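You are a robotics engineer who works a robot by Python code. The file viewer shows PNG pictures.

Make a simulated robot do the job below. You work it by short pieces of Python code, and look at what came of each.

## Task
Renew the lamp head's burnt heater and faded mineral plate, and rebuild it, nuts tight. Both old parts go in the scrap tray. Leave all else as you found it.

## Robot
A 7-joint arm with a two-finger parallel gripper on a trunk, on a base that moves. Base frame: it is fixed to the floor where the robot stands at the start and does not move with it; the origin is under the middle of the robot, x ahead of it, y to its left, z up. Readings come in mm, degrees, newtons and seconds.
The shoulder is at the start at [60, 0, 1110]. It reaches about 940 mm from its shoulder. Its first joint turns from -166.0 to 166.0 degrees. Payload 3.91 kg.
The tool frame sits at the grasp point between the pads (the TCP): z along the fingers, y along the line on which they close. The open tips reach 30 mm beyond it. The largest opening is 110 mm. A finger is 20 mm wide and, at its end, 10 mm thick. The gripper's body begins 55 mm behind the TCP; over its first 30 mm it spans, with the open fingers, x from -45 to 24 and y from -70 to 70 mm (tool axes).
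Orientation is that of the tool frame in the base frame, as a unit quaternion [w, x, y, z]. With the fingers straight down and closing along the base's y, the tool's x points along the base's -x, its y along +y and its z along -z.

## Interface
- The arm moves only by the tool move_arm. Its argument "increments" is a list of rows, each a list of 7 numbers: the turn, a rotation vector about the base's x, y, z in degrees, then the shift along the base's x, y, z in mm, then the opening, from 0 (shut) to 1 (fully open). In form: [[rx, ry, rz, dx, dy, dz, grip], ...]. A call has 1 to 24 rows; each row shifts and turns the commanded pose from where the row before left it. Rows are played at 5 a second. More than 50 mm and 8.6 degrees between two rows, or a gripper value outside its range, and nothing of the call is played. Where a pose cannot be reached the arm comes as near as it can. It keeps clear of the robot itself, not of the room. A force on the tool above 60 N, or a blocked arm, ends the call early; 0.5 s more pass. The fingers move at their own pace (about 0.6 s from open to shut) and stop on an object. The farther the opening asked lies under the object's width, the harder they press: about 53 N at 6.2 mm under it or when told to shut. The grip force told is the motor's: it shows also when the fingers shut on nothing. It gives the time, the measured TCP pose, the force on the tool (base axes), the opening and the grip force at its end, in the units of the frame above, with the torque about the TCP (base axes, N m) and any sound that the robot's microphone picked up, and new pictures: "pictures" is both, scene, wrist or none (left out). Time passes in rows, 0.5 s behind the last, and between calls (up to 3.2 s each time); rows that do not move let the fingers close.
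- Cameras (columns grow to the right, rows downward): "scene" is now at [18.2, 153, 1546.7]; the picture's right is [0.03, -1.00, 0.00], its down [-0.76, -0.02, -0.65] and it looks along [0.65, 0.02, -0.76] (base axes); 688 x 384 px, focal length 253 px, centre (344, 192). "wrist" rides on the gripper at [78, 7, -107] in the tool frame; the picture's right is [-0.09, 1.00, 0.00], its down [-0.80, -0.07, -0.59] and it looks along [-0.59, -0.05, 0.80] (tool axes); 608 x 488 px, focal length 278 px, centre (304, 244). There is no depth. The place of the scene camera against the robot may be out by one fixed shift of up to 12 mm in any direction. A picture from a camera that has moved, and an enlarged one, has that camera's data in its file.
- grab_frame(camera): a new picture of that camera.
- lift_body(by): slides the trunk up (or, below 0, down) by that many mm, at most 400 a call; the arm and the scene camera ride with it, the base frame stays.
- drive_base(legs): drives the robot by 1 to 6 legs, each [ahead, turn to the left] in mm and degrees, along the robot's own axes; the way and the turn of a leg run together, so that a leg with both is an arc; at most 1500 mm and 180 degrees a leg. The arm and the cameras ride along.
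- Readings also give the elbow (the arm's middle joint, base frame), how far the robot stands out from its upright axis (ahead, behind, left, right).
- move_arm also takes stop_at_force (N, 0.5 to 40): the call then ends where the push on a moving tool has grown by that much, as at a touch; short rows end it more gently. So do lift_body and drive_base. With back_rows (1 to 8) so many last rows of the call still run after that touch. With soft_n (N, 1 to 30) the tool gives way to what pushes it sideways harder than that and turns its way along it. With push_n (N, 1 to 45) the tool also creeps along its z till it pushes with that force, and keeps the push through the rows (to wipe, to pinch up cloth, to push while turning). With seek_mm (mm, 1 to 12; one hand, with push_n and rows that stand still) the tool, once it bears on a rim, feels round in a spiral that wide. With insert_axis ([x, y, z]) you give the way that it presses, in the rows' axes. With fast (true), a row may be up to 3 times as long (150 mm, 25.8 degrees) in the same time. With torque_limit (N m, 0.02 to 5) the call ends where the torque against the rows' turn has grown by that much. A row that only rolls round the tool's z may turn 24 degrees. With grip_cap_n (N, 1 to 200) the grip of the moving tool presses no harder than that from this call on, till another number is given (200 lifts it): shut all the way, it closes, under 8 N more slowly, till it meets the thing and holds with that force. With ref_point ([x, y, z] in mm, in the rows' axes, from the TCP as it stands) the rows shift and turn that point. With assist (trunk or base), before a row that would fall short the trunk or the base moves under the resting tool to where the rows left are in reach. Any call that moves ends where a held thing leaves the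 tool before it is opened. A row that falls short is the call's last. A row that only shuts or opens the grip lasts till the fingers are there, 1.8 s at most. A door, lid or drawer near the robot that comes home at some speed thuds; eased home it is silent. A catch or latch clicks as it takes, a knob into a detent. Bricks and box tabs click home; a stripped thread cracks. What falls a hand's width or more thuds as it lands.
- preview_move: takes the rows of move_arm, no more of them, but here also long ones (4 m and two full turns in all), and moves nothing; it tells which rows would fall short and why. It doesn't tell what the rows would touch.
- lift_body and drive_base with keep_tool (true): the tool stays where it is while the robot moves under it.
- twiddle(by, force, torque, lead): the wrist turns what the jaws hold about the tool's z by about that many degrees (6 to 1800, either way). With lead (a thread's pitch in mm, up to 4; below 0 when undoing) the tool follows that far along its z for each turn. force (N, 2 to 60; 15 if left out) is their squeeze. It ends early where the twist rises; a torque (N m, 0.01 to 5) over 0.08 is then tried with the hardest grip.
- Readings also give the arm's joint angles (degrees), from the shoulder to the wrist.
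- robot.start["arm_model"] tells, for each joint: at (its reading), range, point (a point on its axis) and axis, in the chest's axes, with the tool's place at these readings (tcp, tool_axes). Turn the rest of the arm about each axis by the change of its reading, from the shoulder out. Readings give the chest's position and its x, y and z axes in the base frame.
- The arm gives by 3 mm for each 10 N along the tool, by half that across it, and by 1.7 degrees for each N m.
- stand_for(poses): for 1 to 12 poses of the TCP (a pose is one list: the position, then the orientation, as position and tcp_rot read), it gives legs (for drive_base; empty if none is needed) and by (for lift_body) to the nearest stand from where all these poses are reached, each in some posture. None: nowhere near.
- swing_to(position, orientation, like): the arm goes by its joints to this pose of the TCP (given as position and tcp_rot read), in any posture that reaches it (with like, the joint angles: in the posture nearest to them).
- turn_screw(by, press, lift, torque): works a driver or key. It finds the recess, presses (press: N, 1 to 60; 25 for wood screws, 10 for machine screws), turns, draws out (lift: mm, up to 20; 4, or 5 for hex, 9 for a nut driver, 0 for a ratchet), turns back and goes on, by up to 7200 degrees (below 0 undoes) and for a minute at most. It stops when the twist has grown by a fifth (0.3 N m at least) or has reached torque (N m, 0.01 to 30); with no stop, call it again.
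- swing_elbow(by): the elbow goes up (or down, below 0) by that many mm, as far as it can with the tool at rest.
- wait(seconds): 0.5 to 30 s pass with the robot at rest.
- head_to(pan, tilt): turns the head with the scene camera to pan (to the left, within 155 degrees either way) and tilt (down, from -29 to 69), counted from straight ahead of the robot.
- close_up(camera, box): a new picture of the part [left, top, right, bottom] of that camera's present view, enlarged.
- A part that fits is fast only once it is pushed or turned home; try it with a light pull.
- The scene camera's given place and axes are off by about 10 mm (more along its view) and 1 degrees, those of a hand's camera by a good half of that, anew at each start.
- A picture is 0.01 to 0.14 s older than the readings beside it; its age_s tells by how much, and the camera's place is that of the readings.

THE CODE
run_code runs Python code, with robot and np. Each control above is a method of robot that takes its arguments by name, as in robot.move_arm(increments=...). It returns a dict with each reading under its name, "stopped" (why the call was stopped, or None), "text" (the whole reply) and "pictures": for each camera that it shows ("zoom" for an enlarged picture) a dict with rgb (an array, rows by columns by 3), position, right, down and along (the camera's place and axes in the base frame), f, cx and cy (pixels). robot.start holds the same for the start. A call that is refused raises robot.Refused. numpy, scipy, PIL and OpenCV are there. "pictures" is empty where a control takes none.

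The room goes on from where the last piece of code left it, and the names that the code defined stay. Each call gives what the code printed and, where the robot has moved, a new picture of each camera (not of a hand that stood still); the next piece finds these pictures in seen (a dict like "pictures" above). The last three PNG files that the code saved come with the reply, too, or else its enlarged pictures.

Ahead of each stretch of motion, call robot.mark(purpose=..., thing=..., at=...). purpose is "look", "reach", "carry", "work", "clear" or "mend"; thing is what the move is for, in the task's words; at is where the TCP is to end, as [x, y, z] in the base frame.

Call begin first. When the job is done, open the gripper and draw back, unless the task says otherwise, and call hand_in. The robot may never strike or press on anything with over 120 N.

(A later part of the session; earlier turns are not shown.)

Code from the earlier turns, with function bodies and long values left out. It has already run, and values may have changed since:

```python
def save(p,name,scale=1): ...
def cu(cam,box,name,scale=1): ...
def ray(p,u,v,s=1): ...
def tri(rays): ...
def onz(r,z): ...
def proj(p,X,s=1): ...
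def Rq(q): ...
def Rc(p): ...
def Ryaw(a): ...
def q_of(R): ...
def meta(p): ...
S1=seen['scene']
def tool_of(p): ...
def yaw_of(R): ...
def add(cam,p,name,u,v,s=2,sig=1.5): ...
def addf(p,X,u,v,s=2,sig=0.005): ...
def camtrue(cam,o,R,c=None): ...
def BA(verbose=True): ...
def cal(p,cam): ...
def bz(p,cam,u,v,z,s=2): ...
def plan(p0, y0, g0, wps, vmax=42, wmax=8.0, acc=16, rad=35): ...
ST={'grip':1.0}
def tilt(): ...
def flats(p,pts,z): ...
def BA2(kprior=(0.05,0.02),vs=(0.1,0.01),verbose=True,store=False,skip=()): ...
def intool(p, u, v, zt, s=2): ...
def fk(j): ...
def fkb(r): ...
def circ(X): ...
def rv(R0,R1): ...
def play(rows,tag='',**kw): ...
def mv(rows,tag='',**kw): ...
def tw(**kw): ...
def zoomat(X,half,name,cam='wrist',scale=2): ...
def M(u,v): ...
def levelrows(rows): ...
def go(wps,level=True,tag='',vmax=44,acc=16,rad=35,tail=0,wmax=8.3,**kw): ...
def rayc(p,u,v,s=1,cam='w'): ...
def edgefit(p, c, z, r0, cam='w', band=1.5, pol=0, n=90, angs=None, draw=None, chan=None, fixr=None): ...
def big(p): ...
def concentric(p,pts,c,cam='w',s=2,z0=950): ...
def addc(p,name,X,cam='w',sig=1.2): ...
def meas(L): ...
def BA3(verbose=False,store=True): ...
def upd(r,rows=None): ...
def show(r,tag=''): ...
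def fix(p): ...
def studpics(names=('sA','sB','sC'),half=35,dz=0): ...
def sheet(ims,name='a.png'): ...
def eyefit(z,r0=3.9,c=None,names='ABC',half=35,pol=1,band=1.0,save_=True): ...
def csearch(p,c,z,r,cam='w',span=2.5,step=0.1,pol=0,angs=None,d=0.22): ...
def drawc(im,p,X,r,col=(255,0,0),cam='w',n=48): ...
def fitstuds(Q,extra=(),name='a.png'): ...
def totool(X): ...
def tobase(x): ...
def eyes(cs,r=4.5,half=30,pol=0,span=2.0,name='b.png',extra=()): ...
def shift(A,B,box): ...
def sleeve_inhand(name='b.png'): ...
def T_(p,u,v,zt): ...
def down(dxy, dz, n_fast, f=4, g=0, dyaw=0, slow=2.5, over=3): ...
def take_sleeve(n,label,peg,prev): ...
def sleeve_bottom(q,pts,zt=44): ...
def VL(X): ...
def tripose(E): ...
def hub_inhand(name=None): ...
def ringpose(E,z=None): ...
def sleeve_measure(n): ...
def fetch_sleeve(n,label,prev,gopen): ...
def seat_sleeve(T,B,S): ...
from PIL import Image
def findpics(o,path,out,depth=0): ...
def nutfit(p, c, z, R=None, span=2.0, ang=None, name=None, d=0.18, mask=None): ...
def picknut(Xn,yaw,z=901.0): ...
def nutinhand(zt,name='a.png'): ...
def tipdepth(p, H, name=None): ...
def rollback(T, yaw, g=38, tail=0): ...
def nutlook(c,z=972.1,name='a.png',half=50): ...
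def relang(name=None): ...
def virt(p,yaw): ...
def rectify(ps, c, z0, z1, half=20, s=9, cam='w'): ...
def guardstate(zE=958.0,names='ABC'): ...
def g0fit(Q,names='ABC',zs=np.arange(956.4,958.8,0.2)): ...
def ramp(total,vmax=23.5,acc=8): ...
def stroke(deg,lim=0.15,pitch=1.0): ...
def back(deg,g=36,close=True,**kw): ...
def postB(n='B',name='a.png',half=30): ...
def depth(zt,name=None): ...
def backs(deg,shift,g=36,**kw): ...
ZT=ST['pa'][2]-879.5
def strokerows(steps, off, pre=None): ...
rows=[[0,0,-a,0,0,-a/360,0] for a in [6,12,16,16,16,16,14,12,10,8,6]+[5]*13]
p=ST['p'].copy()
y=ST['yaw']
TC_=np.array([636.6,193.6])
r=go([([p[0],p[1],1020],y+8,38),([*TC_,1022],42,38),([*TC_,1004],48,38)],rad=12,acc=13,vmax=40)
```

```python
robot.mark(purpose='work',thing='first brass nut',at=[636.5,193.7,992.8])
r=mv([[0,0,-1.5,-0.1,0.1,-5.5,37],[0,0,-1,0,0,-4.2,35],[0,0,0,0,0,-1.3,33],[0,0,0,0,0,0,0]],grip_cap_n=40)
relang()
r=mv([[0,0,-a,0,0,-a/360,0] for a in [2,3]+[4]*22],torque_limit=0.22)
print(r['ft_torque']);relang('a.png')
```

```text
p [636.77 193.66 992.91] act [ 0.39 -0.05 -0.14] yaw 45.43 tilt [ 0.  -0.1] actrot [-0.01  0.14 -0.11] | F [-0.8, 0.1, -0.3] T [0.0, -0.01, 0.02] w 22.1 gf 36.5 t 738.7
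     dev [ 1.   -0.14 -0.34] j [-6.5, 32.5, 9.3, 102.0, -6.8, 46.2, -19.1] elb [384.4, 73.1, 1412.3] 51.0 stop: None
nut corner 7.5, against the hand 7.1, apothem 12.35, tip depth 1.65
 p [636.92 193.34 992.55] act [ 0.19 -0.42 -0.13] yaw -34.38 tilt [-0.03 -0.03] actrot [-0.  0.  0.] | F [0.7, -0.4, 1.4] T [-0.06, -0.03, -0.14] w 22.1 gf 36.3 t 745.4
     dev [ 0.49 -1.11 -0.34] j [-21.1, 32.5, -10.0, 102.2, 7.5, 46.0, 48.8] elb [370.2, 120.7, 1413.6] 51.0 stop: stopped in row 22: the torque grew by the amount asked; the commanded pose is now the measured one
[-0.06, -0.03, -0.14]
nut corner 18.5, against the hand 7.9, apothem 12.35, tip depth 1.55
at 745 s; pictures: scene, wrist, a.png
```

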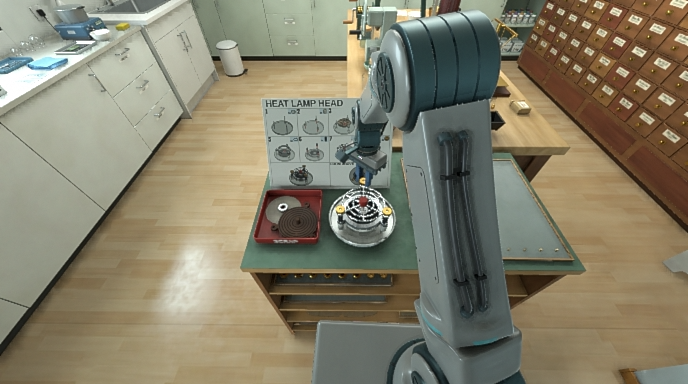

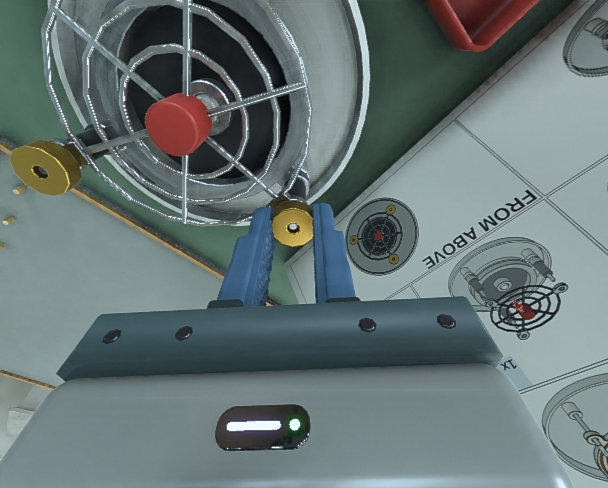

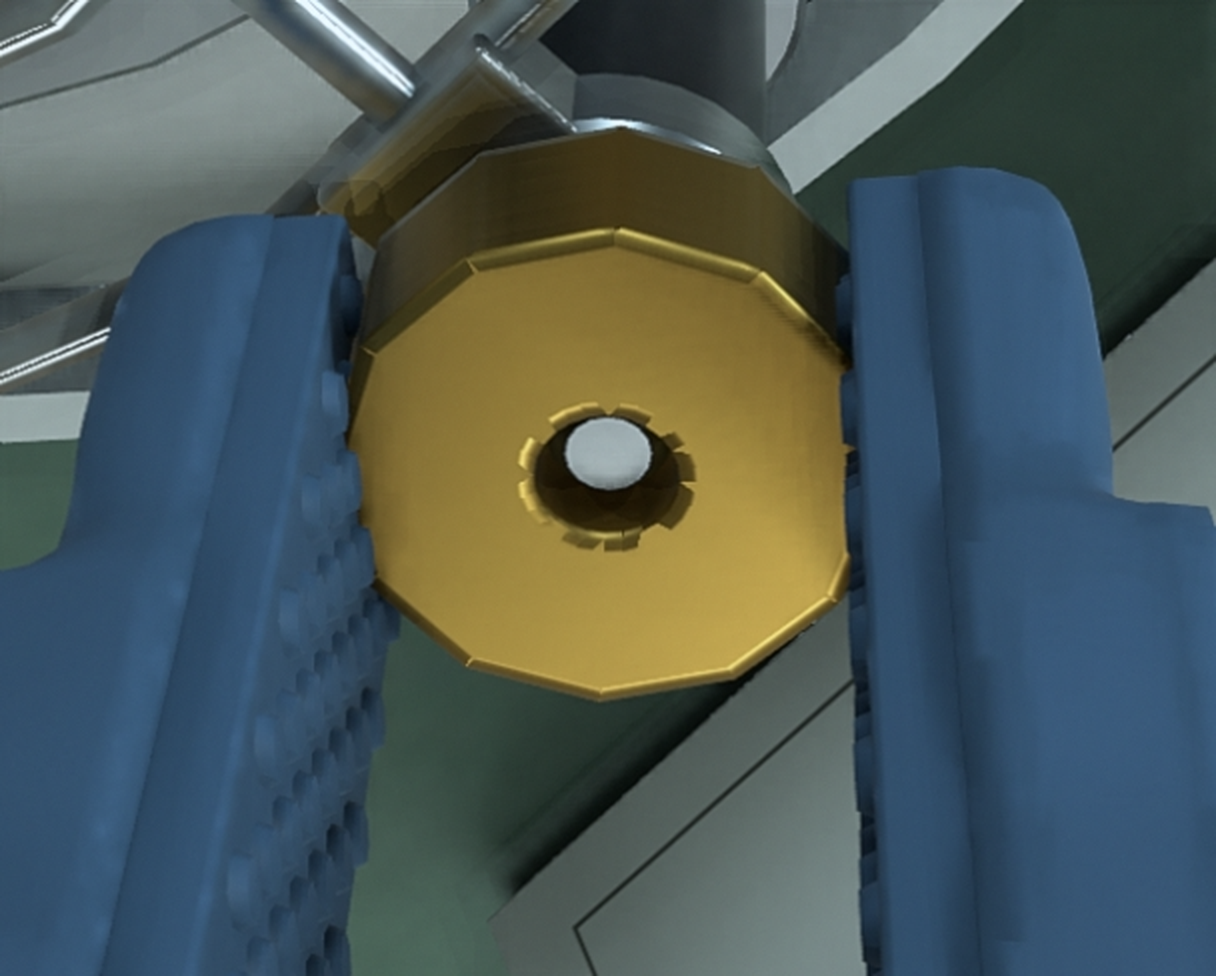

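```python
r=mv([[0,0,-a,0,0,-a/360,0] for a in [2,3,3,3,3,2]],torque_limit=0.45)
print(r['ft_torque']);relang('a.png')
```

```text
p [636.81 193.08 992.51] act [-0.17 -0.38  0.02] yaw -49.92 tilt [-0.01 -0.02] actrot [-0.02  0.    0.33] | F [1.8, -2.1, 0.4] T [0.04, -0.03, 0.28] w 22.1 gf 36.9 t 747.7
     dev [-0.43 -0.98  0.04] j [-23.9, 32.8, -13.7, 102.3, 10.3, 46.2, 61.7] elb [366.0, 126.0, 1414.6] 51.0 stop: None
[0.04, -0.03, 0.28]
nut corner 2.8, against the hand 7.7, apothem 12.35, tip depth 1.55
at 748 s; pictures: scene, wrist, a.png
```

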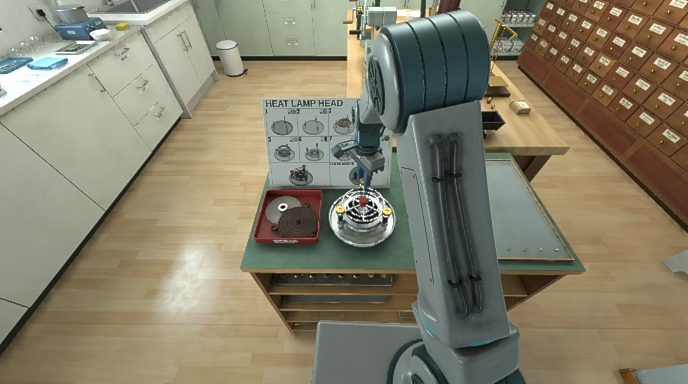

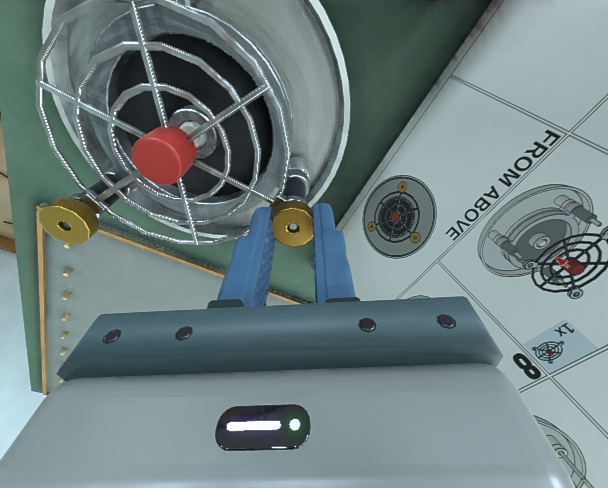

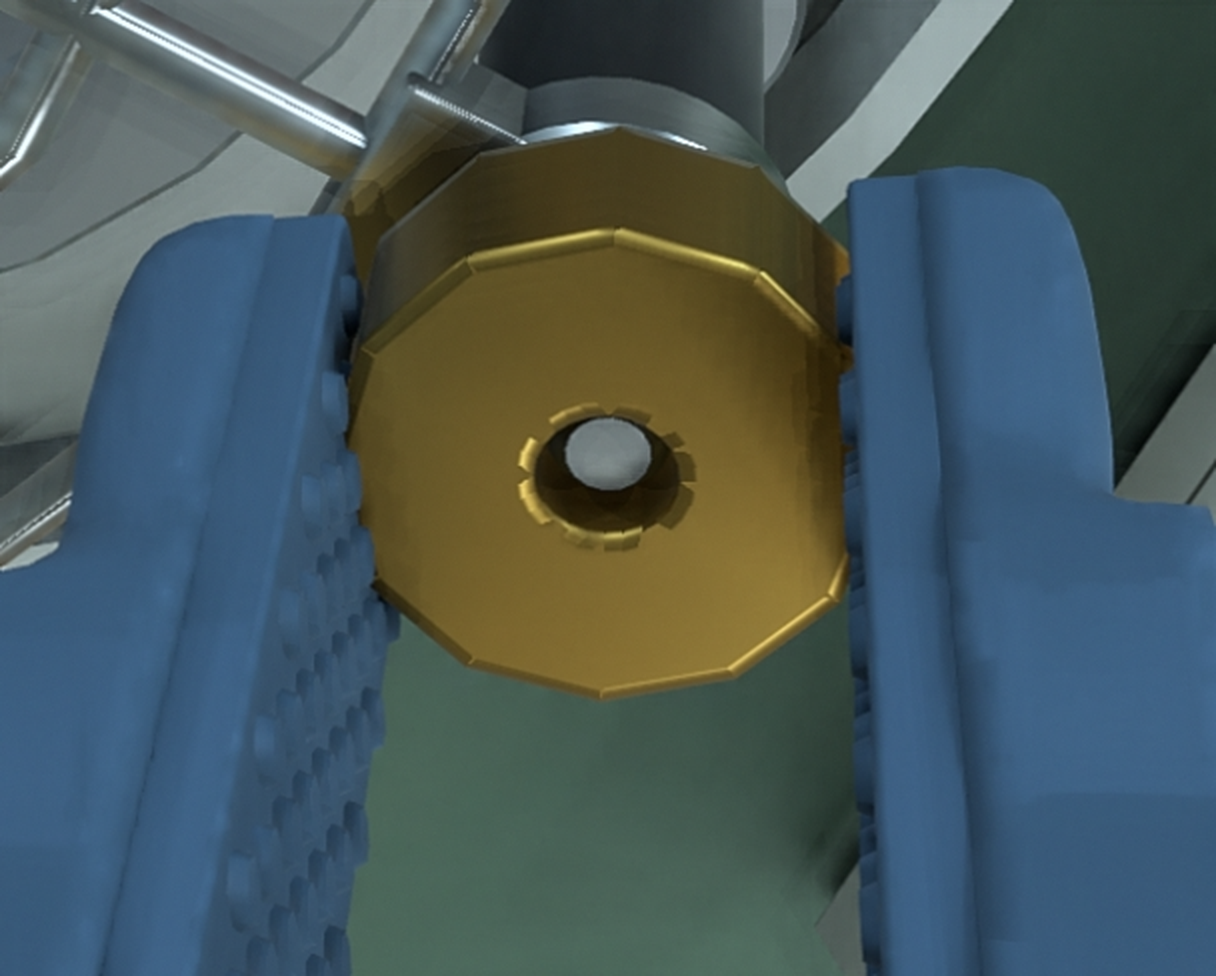

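```python
p=ST['p'].copy();y=ST['yaw'];TB_=np.array([519.2,244.7])
robot.mark(purpose='clear',thing='first brass nut',at=[p[0],p[1],1020])
mv([[0,0,0,0,0,0,38]])
robot.mark(purpose='reach',thing='second brass nut',at=[*TB_,993])
r=go([([p[0],p[1],1020],y+6,38),([*TB_,1022],4,38),([*TB_,1004],9,38)],rad=12,acc=13,vmax=40)
qn,qz,H_,a_=nutlook(TB_,z=971.9,name='b.png')
```

```text
p [636.83 192.96 992.48] act [ 0.04 -0.2  -0.06] yaw -49.92 tilt [-0.   -0.01] actrot [-0.01 -0.02  0.  ] | F [-0.41, -0.02, 0.04] T [0.0, 0.02, 0.01] w 38.2 gf 0.0 t 748.2
     dev [ 0.1  -0.5  -0.15] j [-24.0, 32.8, -13.8, 102.3, 10.3, 46.2, 62.1] elb [366.0, 126.0, 1414.6] 51.0 stop: None
 p [ 519.17  244.7  1004.03] act [-0.23  0.02  0.26] yaw 8.98 tilt [0.01 0.  ] actrot [-0.18 -0.04 -0.24] | F [0.2, 0.9, -0.3] T [0.0, -0.02, 0.0] w 38.2 gf 0.1 t 750.6
     dev [-0.29  0.02  0.34] j [-25.7, 21.5, 0.1, 118.6, -0.3, 40.0, 24.3] elb [305.9, 108.9, 1456.0] 51.0 stop: None
[519.31 244.9  971.9 ] corner 0.2 R 12.86 hole [519.75 244.92 971.8 ] tool [-0.81  0.19 32.49] tip depth [4.67 1.85]
at 751 s; pictures: scene, wrist, b.png
```

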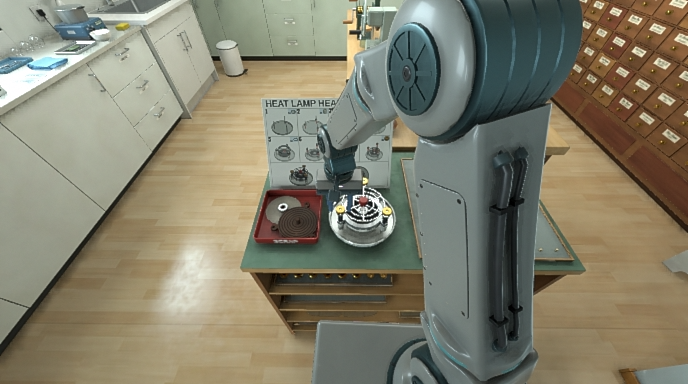

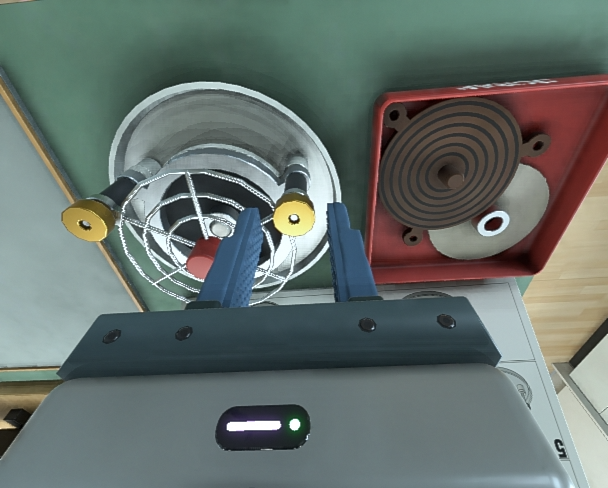

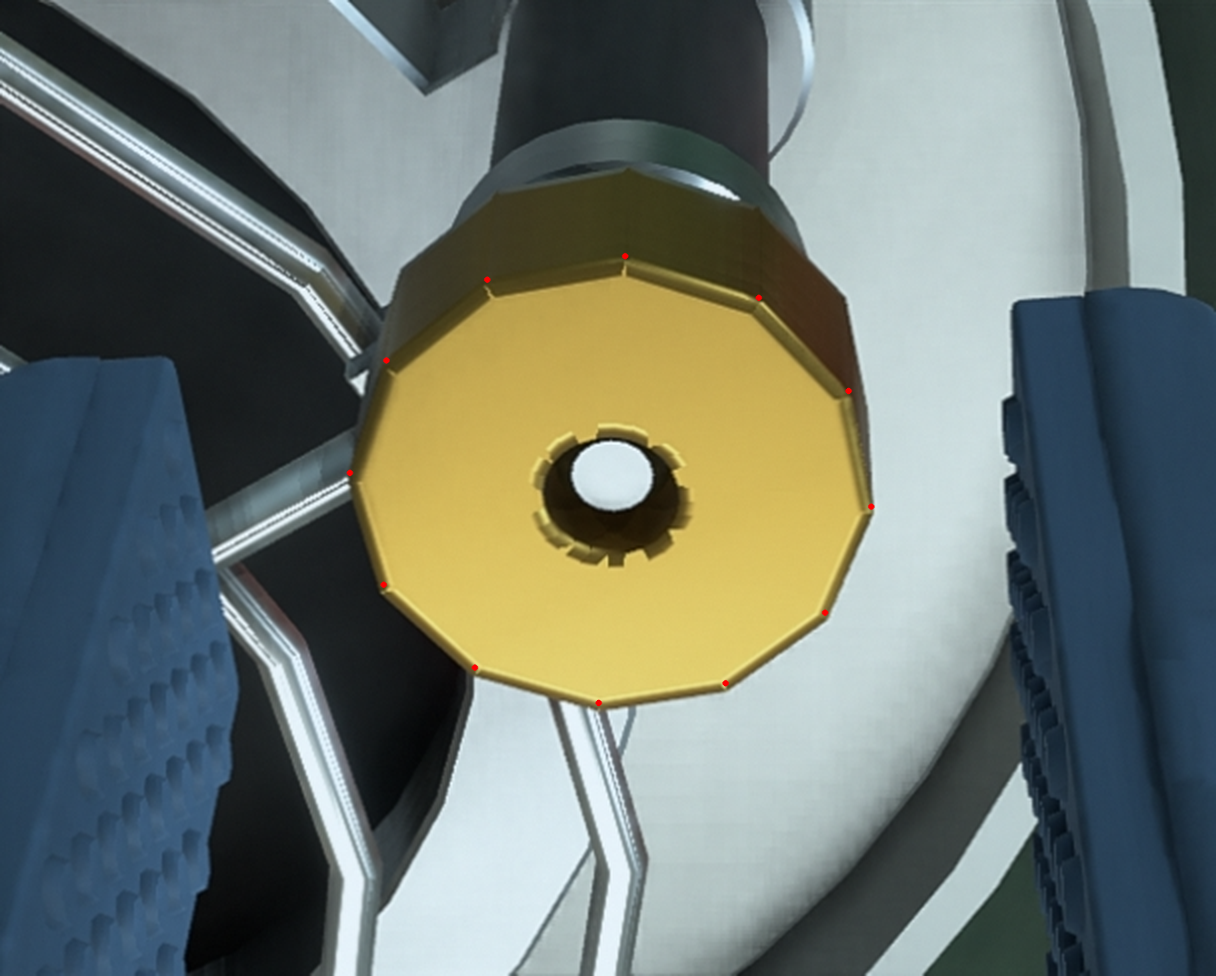

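```python
robot.mark(purpose='work',thing='second brass nut',at=[519.4,244.8,992.7])
r=mv([[0,0,-0.8,0.25,0.1,-5.5,37],[0,0,0,0,0,-4.4,35],[0,0,0,0,0,-1.4,33],[0,0,0,0,0,0,0]],grip_cap_n=40)
r=mv([[0,0,-a,0,0,0,0] for a in [1.5,2,2,1.5]],torque_limit=0.42)
print(r['ft_torque']);relang('a.png')
```

```text
p [519.41 244.77 992.78] act [-0.02 -0.04  0.08] yaw 8.24 tilt [ 0.08 -0.01] actrot [-0.11  0.02  0.09] | F [-0.1, -0.5, 0.1] T [0.07, 0.02, -0.04] w 23.5 gf 37.0 t 752.1
     dev [-0.05 -0.11  0.19] j [-25.8, 22.8, 0.0, 118.9, -0.3, 38.4, 24.7] elb [313.4, 112.6, 1446.3] 51.0 stop: None
 p [519.38 244.77 992.77] act [-0.05 -0.01 -0.01] yaw 1.32 tilt [ 0.12 -0.05] actrot [-0.09  0.07  0.17] | F [0.0, -0.1, 0.9] T [0.01, -0.01, 0.27] w 23.9 gf 38.1 t 753.6
     dev [-0.12 -0.02 -0.04] j [-27.0, 22.9, -1.5, 118.9, 0.8, 38.5, 30.5] elb [311.2, 113.8, 1449.9] 51.0 stop: None
[0.01, -0.01, 0.27]
nut corner 29.5, against the hand 13.2, apothem 12.30, tip depth 1.45
at 754 s; pictures: scene, wrist, a.png
```

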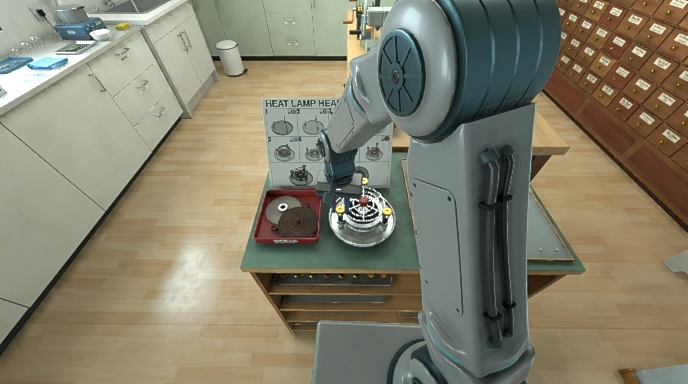

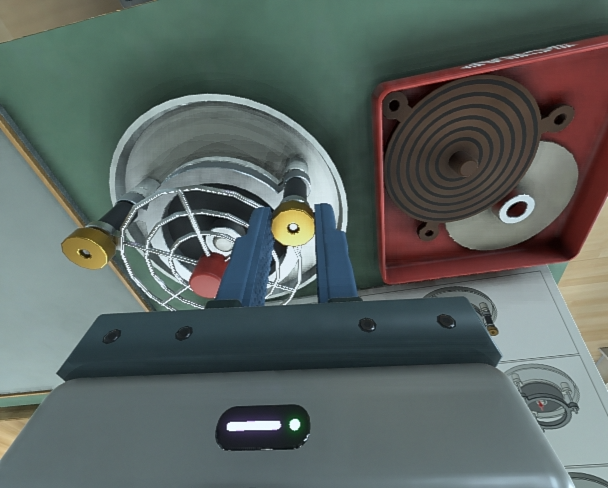

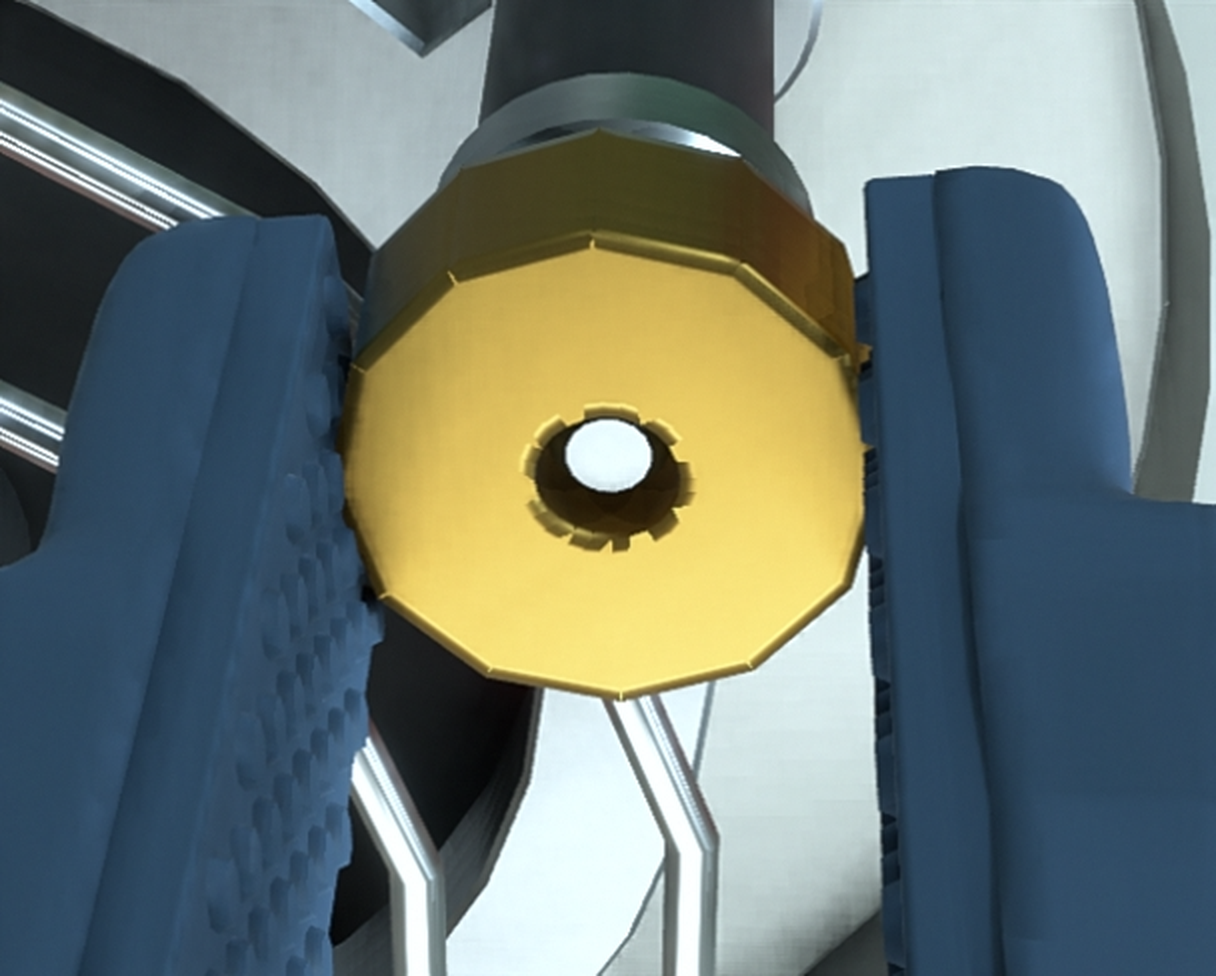

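```python
p=ST['p'].copy();y=ST['yaw']
robot.mark(purpose='clear',thing='lamp head',at=[470,-20,1130])
mv([[0,0,0,0,0,0,40]])
r=go([([p[0],p[1],1045],y+4,50),([470,-20,1130],60,80)],rad=30,acc=13,vmax=42)
cu('scene',[245,165,405,254],'a.png',2)
zoomat(np.array([563,185,930]),95,'b.png')
zoomat(np.array([542,410,880]),75,'c.png')
```

```text
p [519.45 244.75 992.79] act [ 0.12 -0.03  0.04] yaw 1.24 tilt [ 0.15 -0.07] actrot [-0.05  0.03 -0.17] | F [-0.02, -0.35, 0.15] T [-0.01, 0.01, 0.0] w 39.8 gf 0.0 t 754.1
     dev [ 0.29 -0.08  0.1 ] j [-27.1, 22.9, -1.6, 118.8, 0.9, 38.5, 30.9] elb [311.5, 115.6, 1449.1] 51.0 stop: None
 p [ 469.97  -20.   1130.01] act [-0.25  0.01  0.08] yaw 59.99 tilt [-0.01 -0.  ] actrot [ 0.23  0.05 -0.22] | F [0.6, -0.2, -0.4] T [0.0, 0.0, 0.02] w 80.3 gf 0.1 t 757.3
     dev [-0.32  0.01  0.1 ] j [-1.4, -6.0, -13.8, 129.1, -1.4, 56.8, -64.3] elb [156.5, 3.4, 1496.8] 51.0 stop: None
at 757 s; pictures: scene, wrist, a.png, b.png, c.png
```

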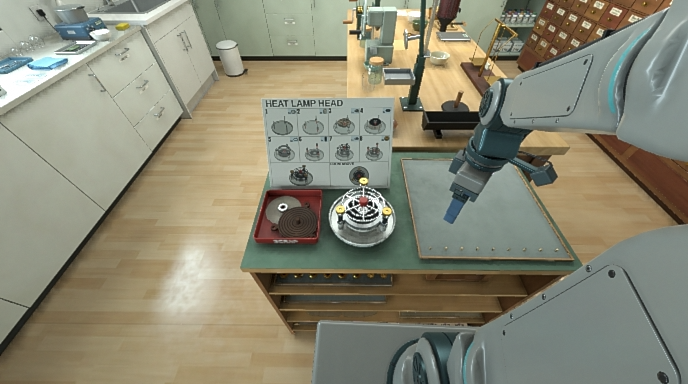

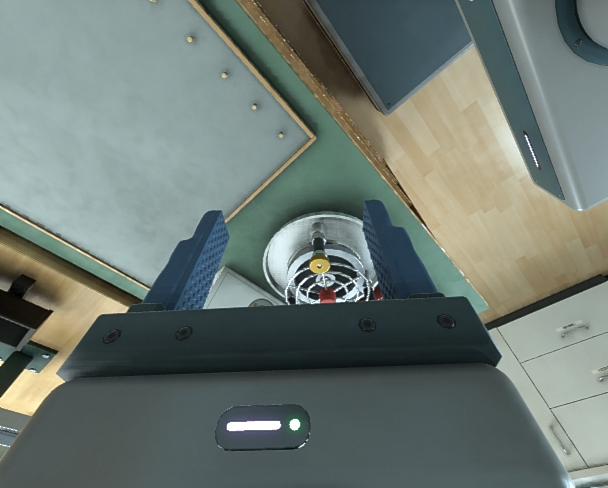

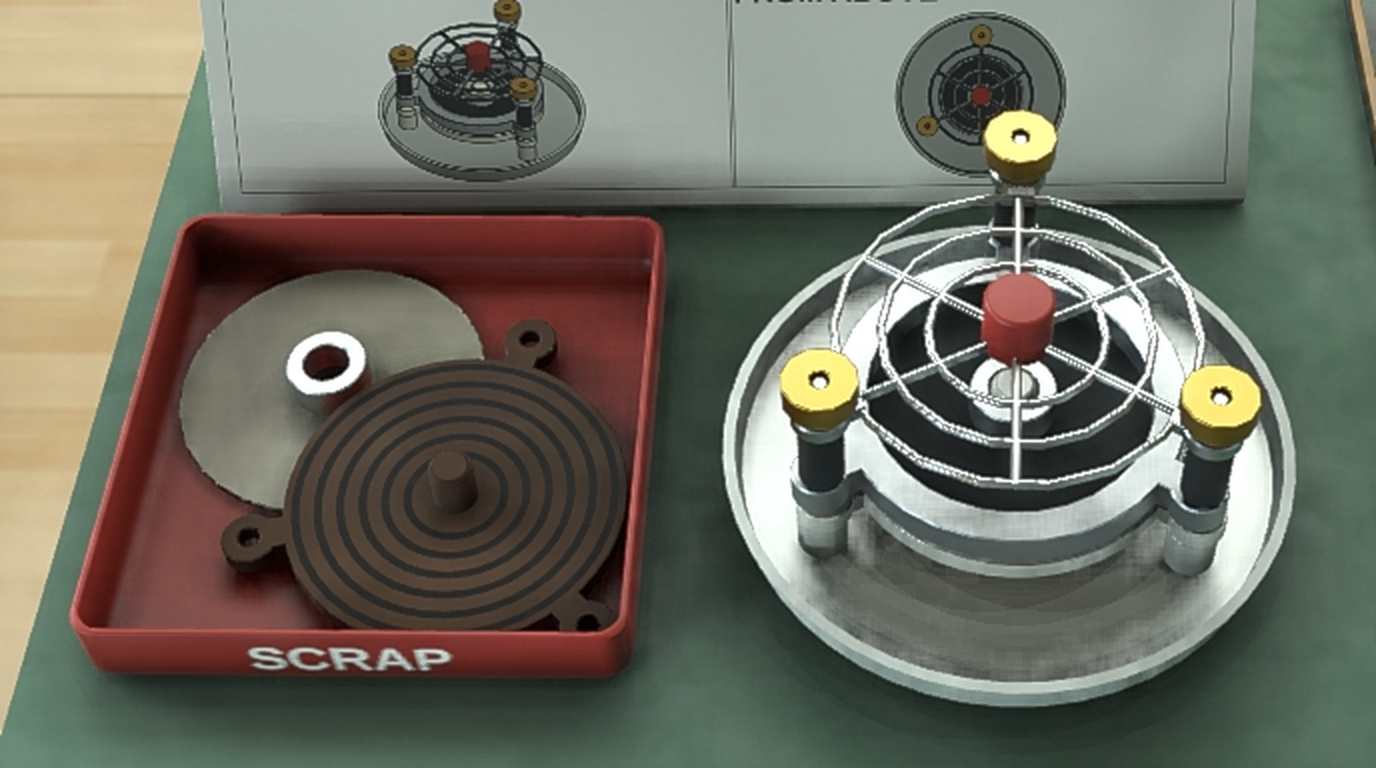

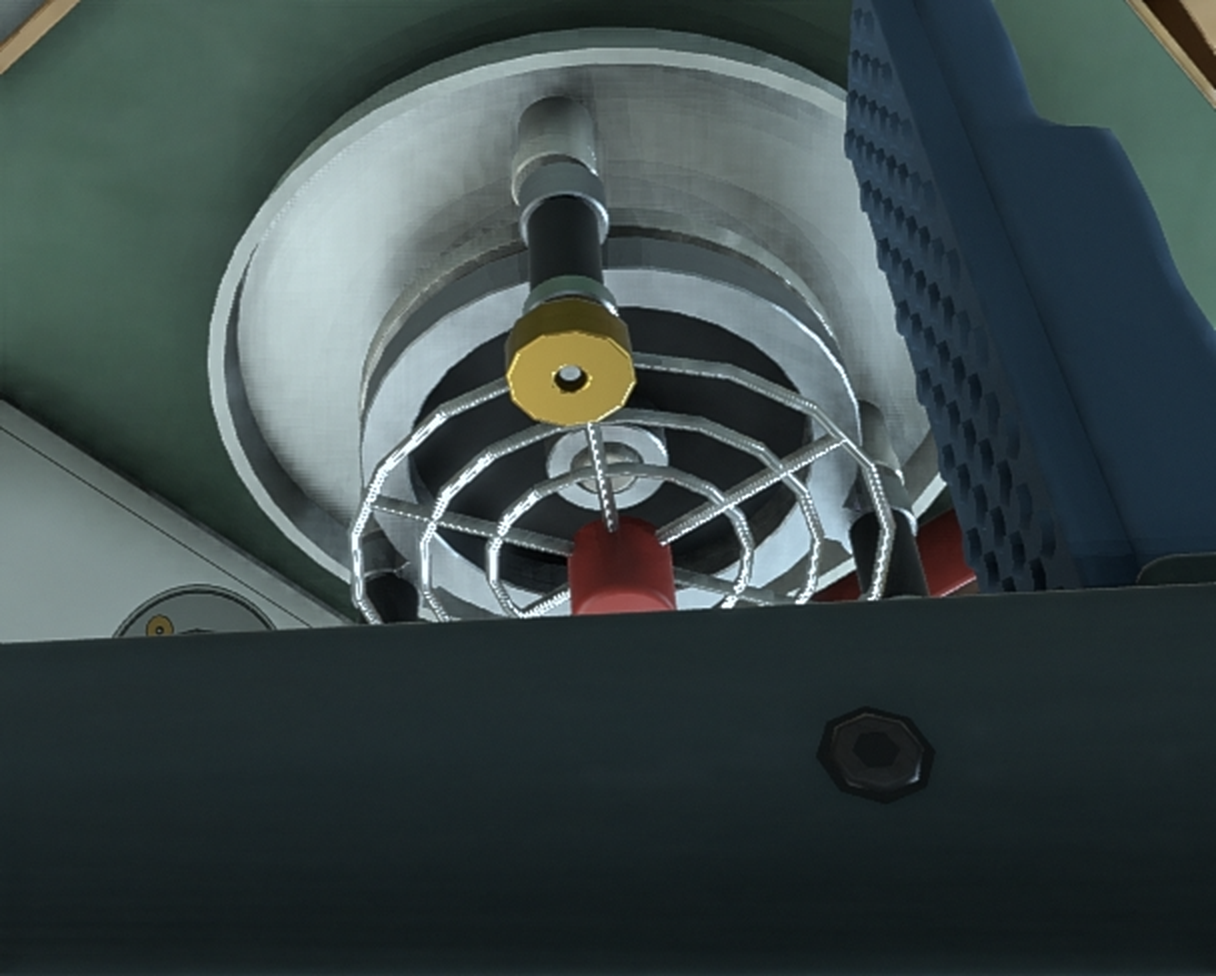

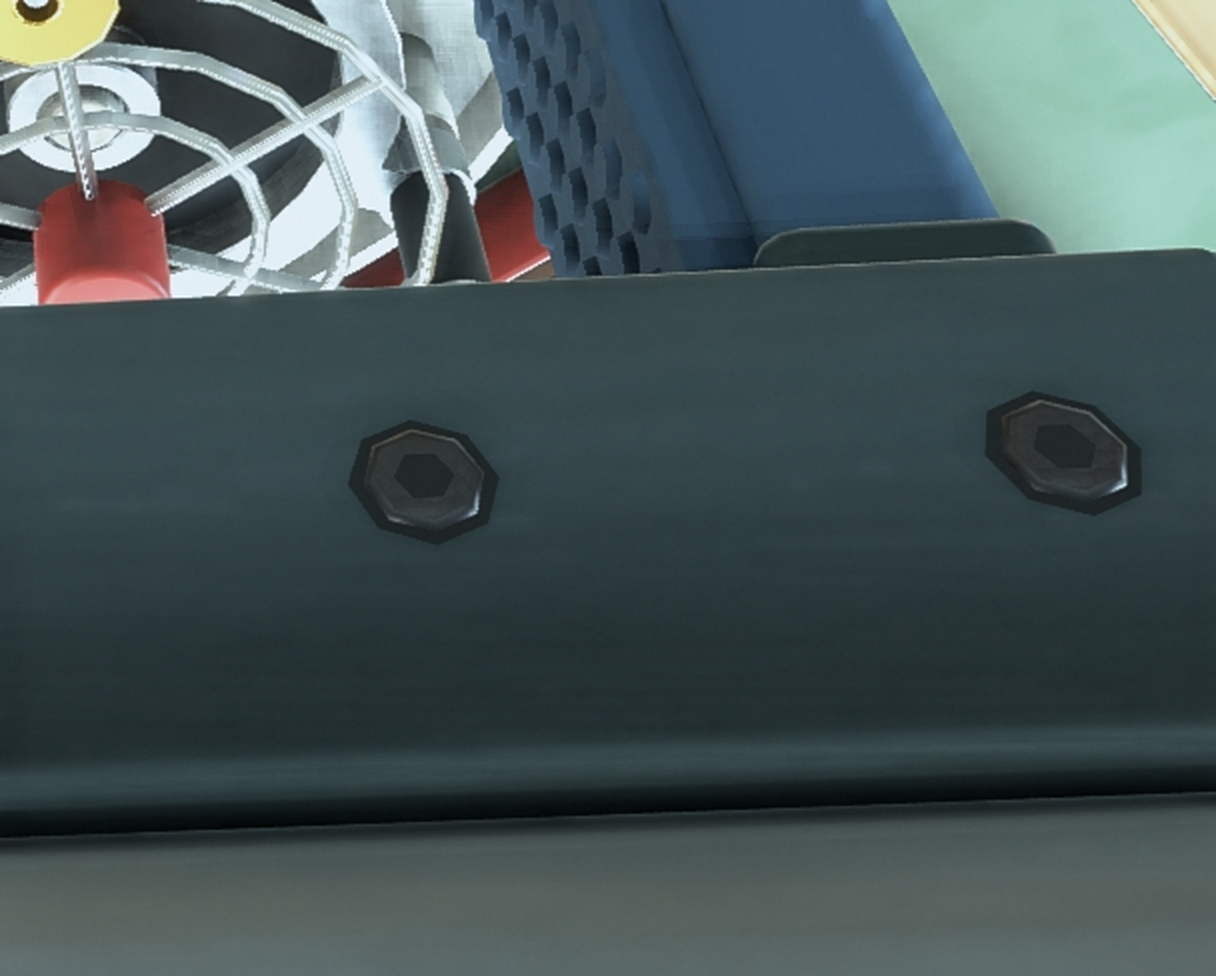

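```python
now=robot.grab_frame(camera='scene')['pictures']['scene']
a=S1['rgb'][60:290,220:600];b=now['rgb'][60:290,220:600]
Image.fromarray(np.vstack([a,b])).resize((1140,1380),Image.LANCZOS).save('a.png')
```

```text
at 757 s; pictures: a.png
```

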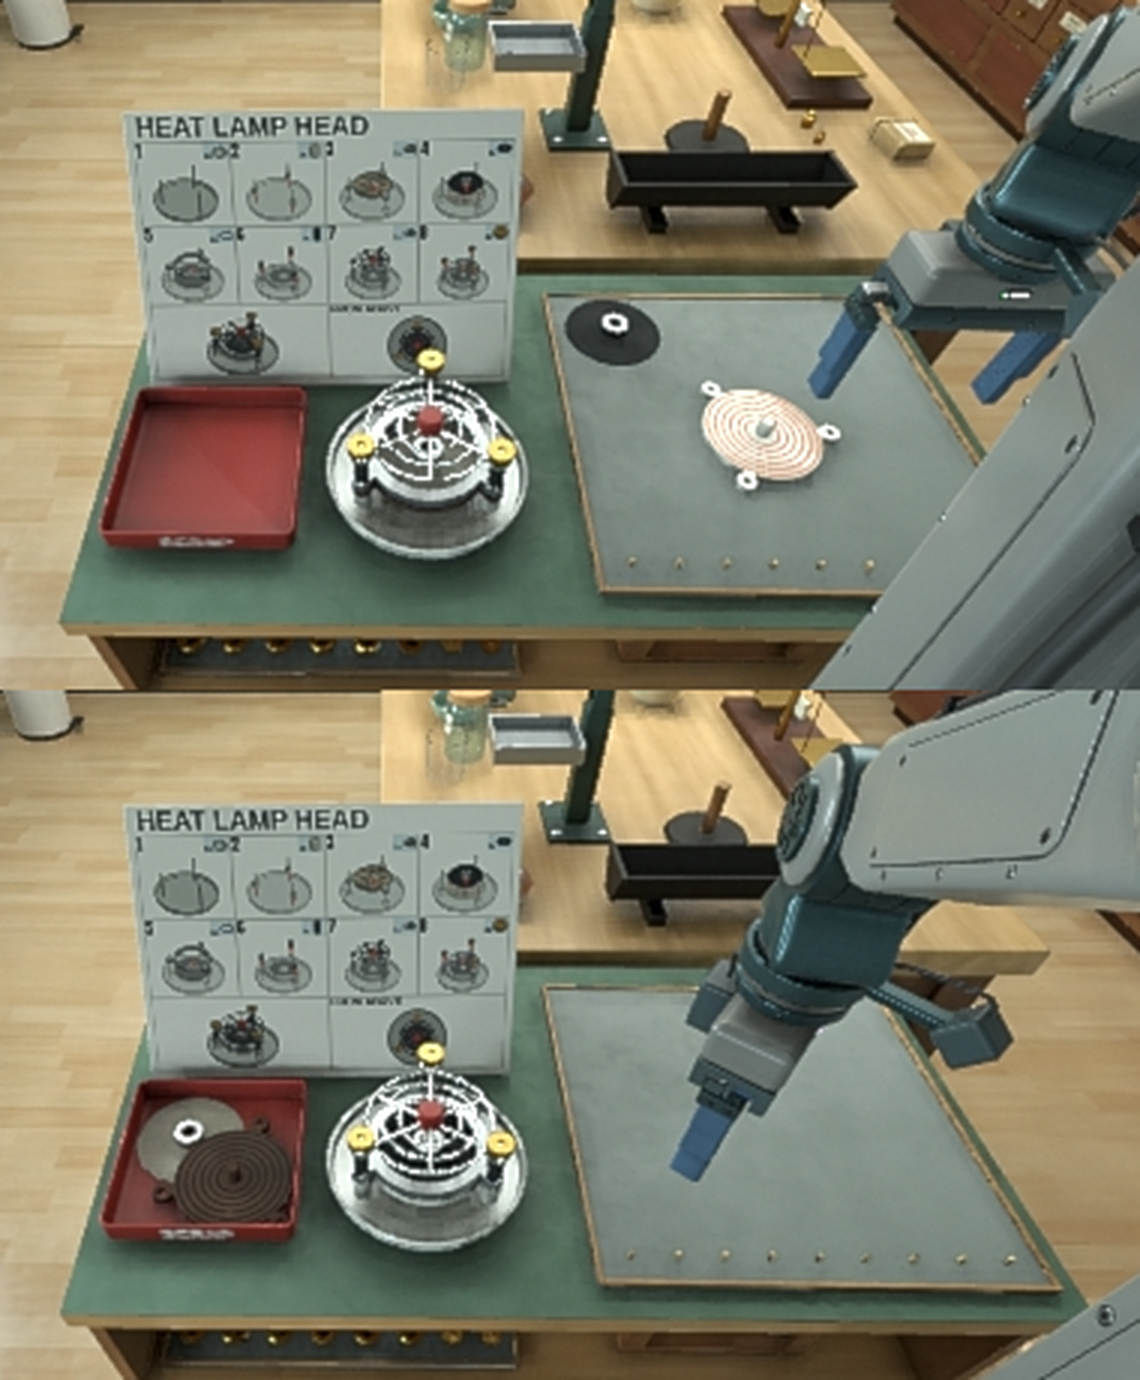

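Request:
hand_in()

```text
Handed in.
```

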